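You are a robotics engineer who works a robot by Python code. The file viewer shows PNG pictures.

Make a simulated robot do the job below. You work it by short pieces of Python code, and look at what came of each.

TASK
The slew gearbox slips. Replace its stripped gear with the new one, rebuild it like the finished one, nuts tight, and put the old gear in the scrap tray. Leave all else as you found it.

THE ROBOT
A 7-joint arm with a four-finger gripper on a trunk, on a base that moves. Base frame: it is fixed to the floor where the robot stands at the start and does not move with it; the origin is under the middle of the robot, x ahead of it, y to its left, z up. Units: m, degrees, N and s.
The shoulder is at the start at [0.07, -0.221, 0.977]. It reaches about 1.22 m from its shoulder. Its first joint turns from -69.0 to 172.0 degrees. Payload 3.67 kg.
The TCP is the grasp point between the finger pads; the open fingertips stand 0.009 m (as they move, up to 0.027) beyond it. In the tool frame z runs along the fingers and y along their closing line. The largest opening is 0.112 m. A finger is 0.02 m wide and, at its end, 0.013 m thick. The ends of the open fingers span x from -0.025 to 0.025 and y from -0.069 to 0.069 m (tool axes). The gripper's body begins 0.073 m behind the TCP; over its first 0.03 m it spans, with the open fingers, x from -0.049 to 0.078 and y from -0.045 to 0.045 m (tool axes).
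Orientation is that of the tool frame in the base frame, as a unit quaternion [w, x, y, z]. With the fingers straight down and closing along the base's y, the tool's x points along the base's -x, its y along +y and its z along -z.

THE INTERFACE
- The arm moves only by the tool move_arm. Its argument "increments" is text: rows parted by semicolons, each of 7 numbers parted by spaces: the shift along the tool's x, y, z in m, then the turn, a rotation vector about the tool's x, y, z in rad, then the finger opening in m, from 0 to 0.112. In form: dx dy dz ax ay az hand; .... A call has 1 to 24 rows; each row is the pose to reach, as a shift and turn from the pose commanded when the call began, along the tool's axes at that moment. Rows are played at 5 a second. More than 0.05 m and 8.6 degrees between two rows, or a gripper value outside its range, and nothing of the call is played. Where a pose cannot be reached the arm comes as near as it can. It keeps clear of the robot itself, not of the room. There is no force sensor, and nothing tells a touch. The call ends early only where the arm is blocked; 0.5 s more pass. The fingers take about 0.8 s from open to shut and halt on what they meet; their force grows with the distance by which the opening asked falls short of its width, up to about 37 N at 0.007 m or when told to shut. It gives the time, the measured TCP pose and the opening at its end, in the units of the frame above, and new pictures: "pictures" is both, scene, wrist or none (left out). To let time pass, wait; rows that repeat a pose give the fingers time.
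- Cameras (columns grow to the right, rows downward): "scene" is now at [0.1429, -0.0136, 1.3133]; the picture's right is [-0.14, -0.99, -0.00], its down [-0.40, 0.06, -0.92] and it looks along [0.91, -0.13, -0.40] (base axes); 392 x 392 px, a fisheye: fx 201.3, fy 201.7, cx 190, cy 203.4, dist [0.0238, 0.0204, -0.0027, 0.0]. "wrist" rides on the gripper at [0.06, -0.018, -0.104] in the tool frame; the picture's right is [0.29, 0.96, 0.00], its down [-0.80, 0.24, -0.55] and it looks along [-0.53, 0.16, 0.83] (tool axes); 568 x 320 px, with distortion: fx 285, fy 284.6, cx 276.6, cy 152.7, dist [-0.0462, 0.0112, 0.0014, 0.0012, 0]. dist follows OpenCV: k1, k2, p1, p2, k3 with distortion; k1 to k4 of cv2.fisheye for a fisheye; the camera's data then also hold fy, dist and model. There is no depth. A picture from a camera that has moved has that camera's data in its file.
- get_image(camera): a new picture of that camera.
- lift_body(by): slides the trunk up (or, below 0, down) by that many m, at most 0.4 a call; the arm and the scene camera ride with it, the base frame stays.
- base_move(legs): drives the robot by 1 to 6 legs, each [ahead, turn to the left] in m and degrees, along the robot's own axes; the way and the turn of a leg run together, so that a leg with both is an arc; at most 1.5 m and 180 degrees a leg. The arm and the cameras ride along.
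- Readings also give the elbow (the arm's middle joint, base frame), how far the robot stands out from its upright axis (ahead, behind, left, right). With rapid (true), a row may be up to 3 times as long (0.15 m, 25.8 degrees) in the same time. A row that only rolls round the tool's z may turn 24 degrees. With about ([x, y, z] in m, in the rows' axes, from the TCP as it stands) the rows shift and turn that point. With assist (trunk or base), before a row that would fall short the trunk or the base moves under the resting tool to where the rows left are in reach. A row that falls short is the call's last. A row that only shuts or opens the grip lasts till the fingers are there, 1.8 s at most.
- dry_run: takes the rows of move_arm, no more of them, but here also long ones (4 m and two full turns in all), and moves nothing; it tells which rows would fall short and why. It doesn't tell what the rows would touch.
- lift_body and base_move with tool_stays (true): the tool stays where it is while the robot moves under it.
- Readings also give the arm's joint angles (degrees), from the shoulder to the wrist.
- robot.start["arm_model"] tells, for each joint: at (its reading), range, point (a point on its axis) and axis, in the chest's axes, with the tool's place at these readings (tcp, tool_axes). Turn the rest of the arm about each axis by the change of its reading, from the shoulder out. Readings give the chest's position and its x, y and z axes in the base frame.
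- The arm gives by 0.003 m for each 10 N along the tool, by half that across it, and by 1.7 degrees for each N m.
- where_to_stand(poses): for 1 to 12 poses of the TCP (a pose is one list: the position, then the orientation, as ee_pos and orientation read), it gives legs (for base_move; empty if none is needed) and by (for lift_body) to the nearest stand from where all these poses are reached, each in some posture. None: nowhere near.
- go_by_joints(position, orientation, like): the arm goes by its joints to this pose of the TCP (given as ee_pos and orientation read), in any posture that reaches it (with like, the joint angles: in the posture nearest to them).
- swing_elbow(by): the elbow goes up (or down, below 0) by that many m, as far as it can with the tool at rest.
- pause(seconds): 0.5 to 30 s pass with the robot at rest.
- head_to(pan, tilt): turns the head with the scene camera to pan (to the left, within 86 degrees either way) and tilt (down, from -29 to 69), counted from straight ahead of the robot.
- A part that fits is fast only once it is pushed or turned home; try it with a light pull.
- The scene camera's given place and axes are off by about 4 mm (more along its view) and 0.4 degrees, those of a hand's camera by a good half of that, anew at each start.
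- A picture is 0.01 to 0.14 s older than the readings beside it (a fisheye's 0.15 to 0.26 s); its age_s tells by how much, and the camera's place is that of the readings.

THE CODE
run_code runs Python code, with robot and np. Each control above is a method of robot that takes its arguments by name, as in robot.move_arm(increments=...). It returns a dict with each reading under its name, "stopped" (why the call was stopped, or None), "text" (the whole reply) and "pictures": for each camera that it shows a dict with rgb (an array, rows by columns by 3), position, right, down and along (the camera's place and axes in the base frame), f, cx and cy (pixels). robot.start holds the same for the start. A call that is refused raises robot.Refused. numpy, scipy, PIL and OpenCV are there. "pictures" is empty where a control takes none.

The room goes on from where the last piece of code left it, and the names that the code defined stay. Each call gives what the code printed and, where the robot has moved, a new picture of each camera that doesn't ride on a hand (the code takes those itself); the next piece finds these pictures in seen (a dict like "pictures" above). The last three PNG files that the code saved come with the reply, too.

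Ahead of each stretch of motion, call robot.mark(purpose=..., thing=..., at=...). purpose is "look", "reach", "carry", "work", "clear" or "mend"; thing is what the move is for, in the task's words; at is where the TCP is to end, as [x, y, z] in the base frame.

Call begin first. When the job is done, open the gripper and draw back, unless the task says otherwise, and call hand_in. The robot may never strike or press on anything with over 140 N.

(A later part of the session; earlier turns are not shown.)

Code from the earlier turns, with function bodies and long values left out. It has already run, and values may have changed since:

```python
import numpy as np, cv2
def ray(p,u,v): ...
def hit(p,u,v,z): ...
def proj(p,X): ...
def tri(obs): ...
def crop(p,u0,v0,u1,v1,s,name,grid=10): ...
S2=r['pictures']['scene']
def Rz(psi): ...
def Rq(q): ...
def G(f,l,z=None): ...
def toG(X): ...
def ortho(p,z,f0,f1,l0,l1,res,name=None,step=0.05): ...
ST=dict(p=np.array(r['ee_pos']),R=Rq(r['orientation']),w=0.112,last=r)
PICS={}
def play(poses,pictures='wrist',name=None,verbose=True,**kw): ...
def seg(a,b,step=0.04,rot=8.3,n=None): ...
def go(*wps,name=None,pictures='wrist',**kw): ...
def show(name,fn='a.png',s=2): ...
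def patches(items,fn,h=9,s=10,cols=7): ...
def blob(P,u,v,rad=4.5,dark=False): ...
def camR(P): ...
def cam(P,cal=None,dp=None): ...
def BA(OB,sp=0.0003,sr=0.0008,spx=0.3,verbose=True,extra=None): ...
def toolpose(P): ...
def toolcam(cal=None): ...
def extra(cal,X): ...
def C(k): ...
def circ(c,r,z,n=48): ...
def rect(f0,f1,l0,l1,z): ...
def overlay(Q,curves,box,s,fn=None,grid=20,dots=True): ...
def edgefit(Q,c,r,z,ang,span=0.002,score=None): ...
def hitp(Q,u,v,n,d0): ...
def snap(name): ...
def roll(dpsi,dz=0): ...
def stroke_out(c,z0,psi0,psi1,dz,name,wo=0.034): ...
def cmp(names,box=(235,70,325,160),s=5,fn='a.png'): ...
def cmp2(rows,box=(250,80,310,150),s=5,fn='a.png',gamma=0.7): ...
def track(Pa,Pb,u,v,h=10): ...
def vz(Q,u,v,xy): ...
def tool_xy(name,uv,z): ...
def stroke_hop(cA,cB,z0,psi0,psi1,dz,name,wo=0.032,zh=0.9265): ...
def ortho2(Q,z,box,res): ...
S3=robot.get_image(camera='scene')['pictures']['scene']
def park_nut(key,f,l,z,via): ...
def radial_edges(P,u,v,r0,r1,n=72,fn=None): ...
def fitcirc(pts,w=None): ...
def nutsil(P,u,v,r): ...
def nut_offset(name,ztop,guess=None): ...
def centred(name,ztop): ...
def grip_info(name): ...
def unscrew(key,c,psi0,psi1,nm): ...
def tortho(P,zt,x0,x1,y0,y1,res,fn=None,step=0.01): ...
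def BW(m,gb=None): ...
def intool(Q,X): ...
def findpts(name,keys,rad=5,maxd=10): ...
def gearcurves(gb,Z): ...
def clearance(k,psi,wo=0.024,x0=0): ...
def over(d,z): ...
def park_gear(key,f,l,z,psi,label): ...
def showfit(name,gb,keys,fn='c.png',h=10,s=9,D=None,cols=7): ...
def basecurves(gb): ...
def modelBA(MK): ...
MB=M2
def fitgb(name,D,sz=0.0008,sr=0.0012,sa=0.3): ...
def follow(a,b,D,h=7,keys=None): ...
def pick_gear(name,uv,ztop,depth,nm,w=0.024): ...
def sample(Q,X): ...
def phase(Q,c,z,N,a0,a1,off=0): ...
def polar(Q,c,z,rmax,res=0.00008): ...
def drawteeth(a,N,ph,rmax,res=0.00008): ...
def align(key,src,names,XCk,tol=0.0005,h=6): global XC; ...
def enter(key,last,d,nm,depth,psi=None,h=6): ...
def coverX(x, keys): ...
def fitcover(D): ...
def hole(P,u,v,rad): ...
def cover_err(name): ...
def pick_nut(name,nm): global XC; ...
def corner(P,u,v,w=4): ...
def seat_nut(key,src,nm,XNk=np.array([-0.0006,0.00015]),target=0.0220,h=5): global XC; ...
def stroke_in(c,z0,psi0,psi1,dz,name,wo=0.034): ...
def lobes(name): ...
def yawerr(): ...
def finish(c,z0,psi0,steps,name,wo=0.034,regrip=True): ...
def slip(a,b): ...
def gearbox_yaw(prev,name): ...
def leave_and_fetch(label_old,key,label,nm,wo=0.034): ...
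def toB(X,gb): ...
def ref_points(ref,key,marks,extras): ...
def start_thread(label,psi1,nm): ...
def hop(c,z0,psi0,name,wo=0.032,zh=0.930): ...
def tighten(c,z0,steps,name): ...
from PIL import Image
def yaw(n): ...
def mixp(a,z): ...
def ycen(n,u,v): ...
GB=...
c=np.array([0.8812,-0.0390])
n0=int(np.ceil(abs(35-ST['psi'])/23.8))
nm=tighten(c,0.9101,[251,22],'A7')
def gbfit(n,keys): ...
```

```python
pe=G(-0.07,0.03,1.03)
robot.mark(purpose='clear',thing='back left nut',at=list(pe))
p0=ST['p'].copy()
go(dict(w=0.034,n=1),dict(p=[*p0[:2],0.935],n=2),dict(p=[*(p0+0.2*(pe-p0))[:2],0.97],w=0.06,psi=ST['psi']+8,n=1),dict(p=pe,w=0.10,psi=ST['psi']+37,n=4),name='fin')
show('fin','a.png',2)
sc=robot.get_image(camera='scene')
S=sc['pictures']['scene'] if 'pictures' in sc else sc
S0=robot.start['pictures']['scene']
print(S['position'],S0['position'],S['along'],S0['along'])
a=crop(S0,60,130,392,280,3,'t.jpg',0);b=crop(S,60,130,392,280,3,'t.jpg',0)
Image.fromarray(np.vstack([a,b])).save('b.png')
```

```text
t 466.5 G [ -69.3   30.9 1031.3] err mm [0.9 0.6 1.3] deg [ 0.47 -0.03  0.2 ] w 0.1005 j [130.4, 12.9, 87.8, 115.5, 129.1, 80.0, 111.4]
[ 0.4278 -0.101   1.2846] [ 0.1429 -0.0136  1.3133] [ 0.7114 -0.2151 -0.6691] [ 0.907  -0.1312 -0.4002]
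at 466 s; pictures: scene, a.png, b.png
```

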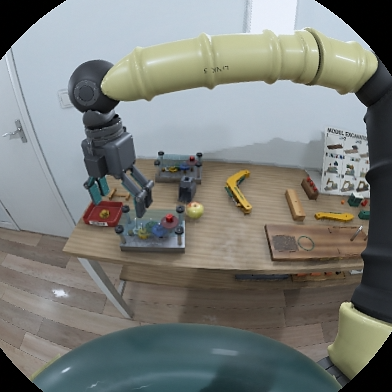

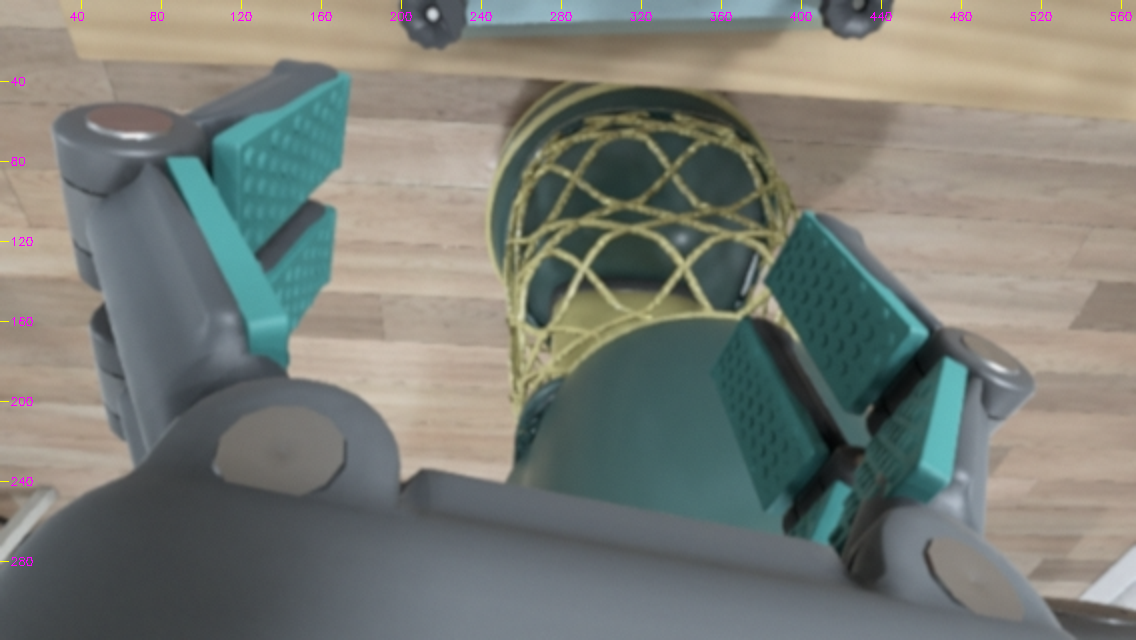

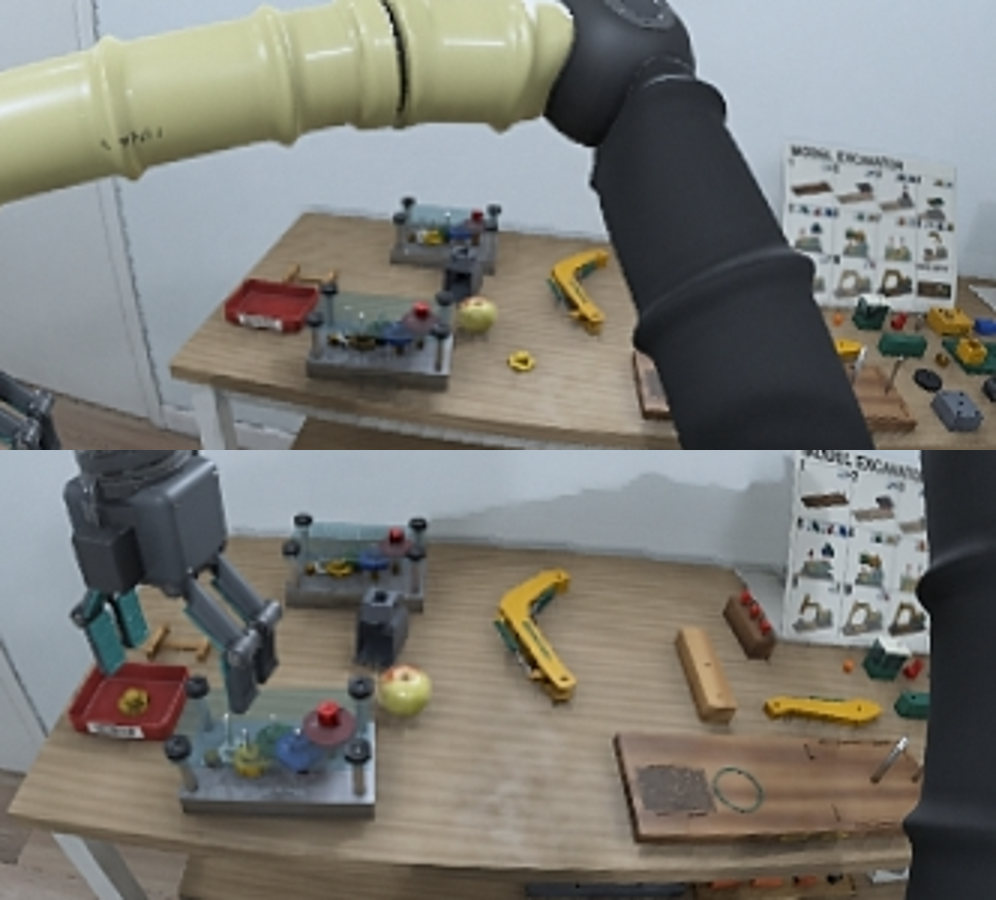

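```python
found=[]
for k,v in list(globals().items()):
    if isinstance(v,dict):
        cands=[(k,v)]+[(k+'.'+str(kk),vv) for kk,vv in v.items() if isinstance(vv,dict)]
        if isinstance(v.get('pictures'),dict): cands+=[(k+'.pictures.'+kk,vv) for kk,vv in v['pictures'].items()]
        for nme,q in cands:
            if isinstance(q,dict) and 'rgb' in q and getattr(q['rgb'],'shape',(0,))[0]==392:
                found.append((nme,q));print(nme,np.round(q['position'],3),np.round(q['along'],3))
same=[(n,q) for n,q in found if np.linalg.norm(np.array(q['position'])-S['position'])<0.03 and not np.array_equal(q['rgb'],S['rgb'])]
rows=[crop(q,65,140,265,265,4,'t.jpg',0) for n,q in same[:1]]+[crop(S,65,140,265,265,4,'t.jpg',0)]
print([n for n,q in same])
Image.fromarray(np.vstack(rows)).save('b.png')
```

```text
seen.scene [ 0.428 -0.101  1.285] [ 0.711 -0.215 -0.669]
r.pictures.scene [ 0.428 -0.101  1.284] [ 0.712 -0.215 -0.669]
S0 [ 0.143 -0.014  1.313] [ 0.907 -0.131 -0.4  ]
S1 [ 0.428 -0.123  1.313] [ 0.794 -0.458 -0.4  ]
S2 [ 0.428 -0.101  1.284] [ 0.712 -0.215 -0.669]
S3 [ 0.428 -0.101  1.283] [ 0.712 -0.215 -0.669]
S [ 0.428 -0.101  1.285] [ 0.711 -0.215 -0.669]
sc.pictures.scene [ 0.428 -0.101  1.285] [ 0.711 -0.215 -0.669]
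['seen.scene', 'r.pictures.scene', 'S2', 'S3']
at 466 s; pictures: b.png
```

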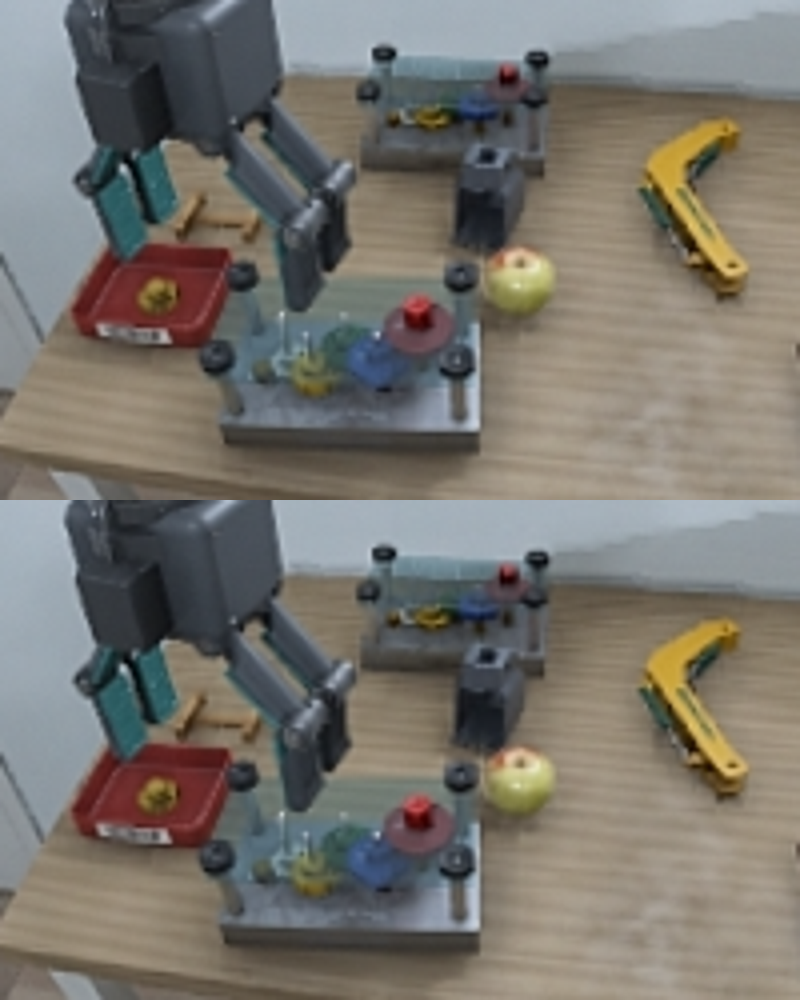

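```python
rows=[crop(q,65,120,392,275,3,'t.jpg',0) for q in [S2,S3,S]]
Image.fromarray(np.vstack(rows)).save('b.png')
```

```text
at 466 s; pictures: b.png
```

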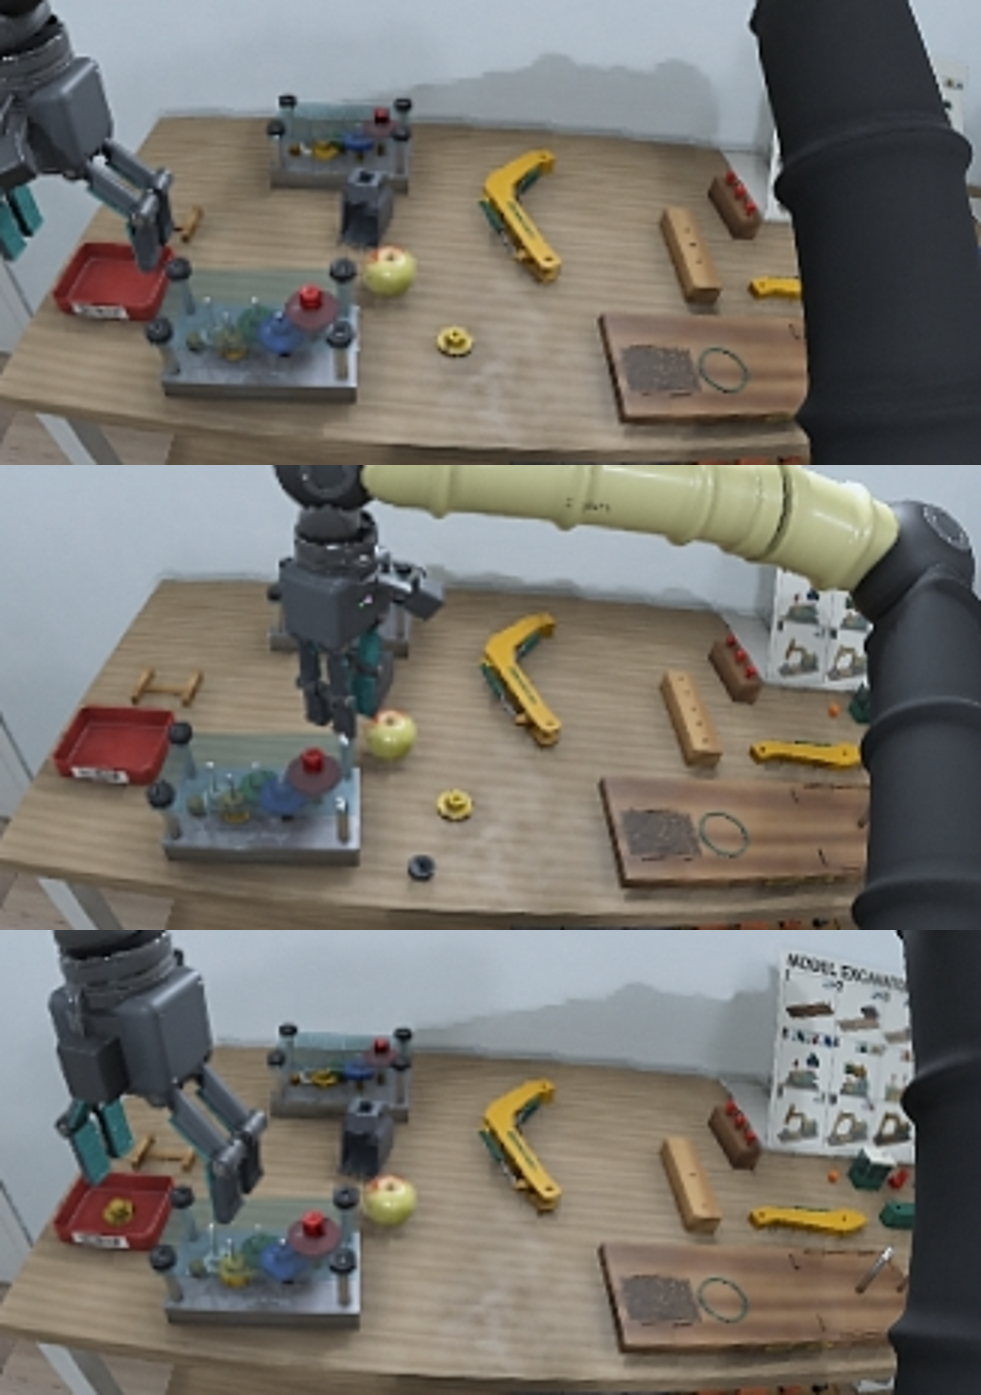

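Request:
hand_in()

```text
Handed in.
```

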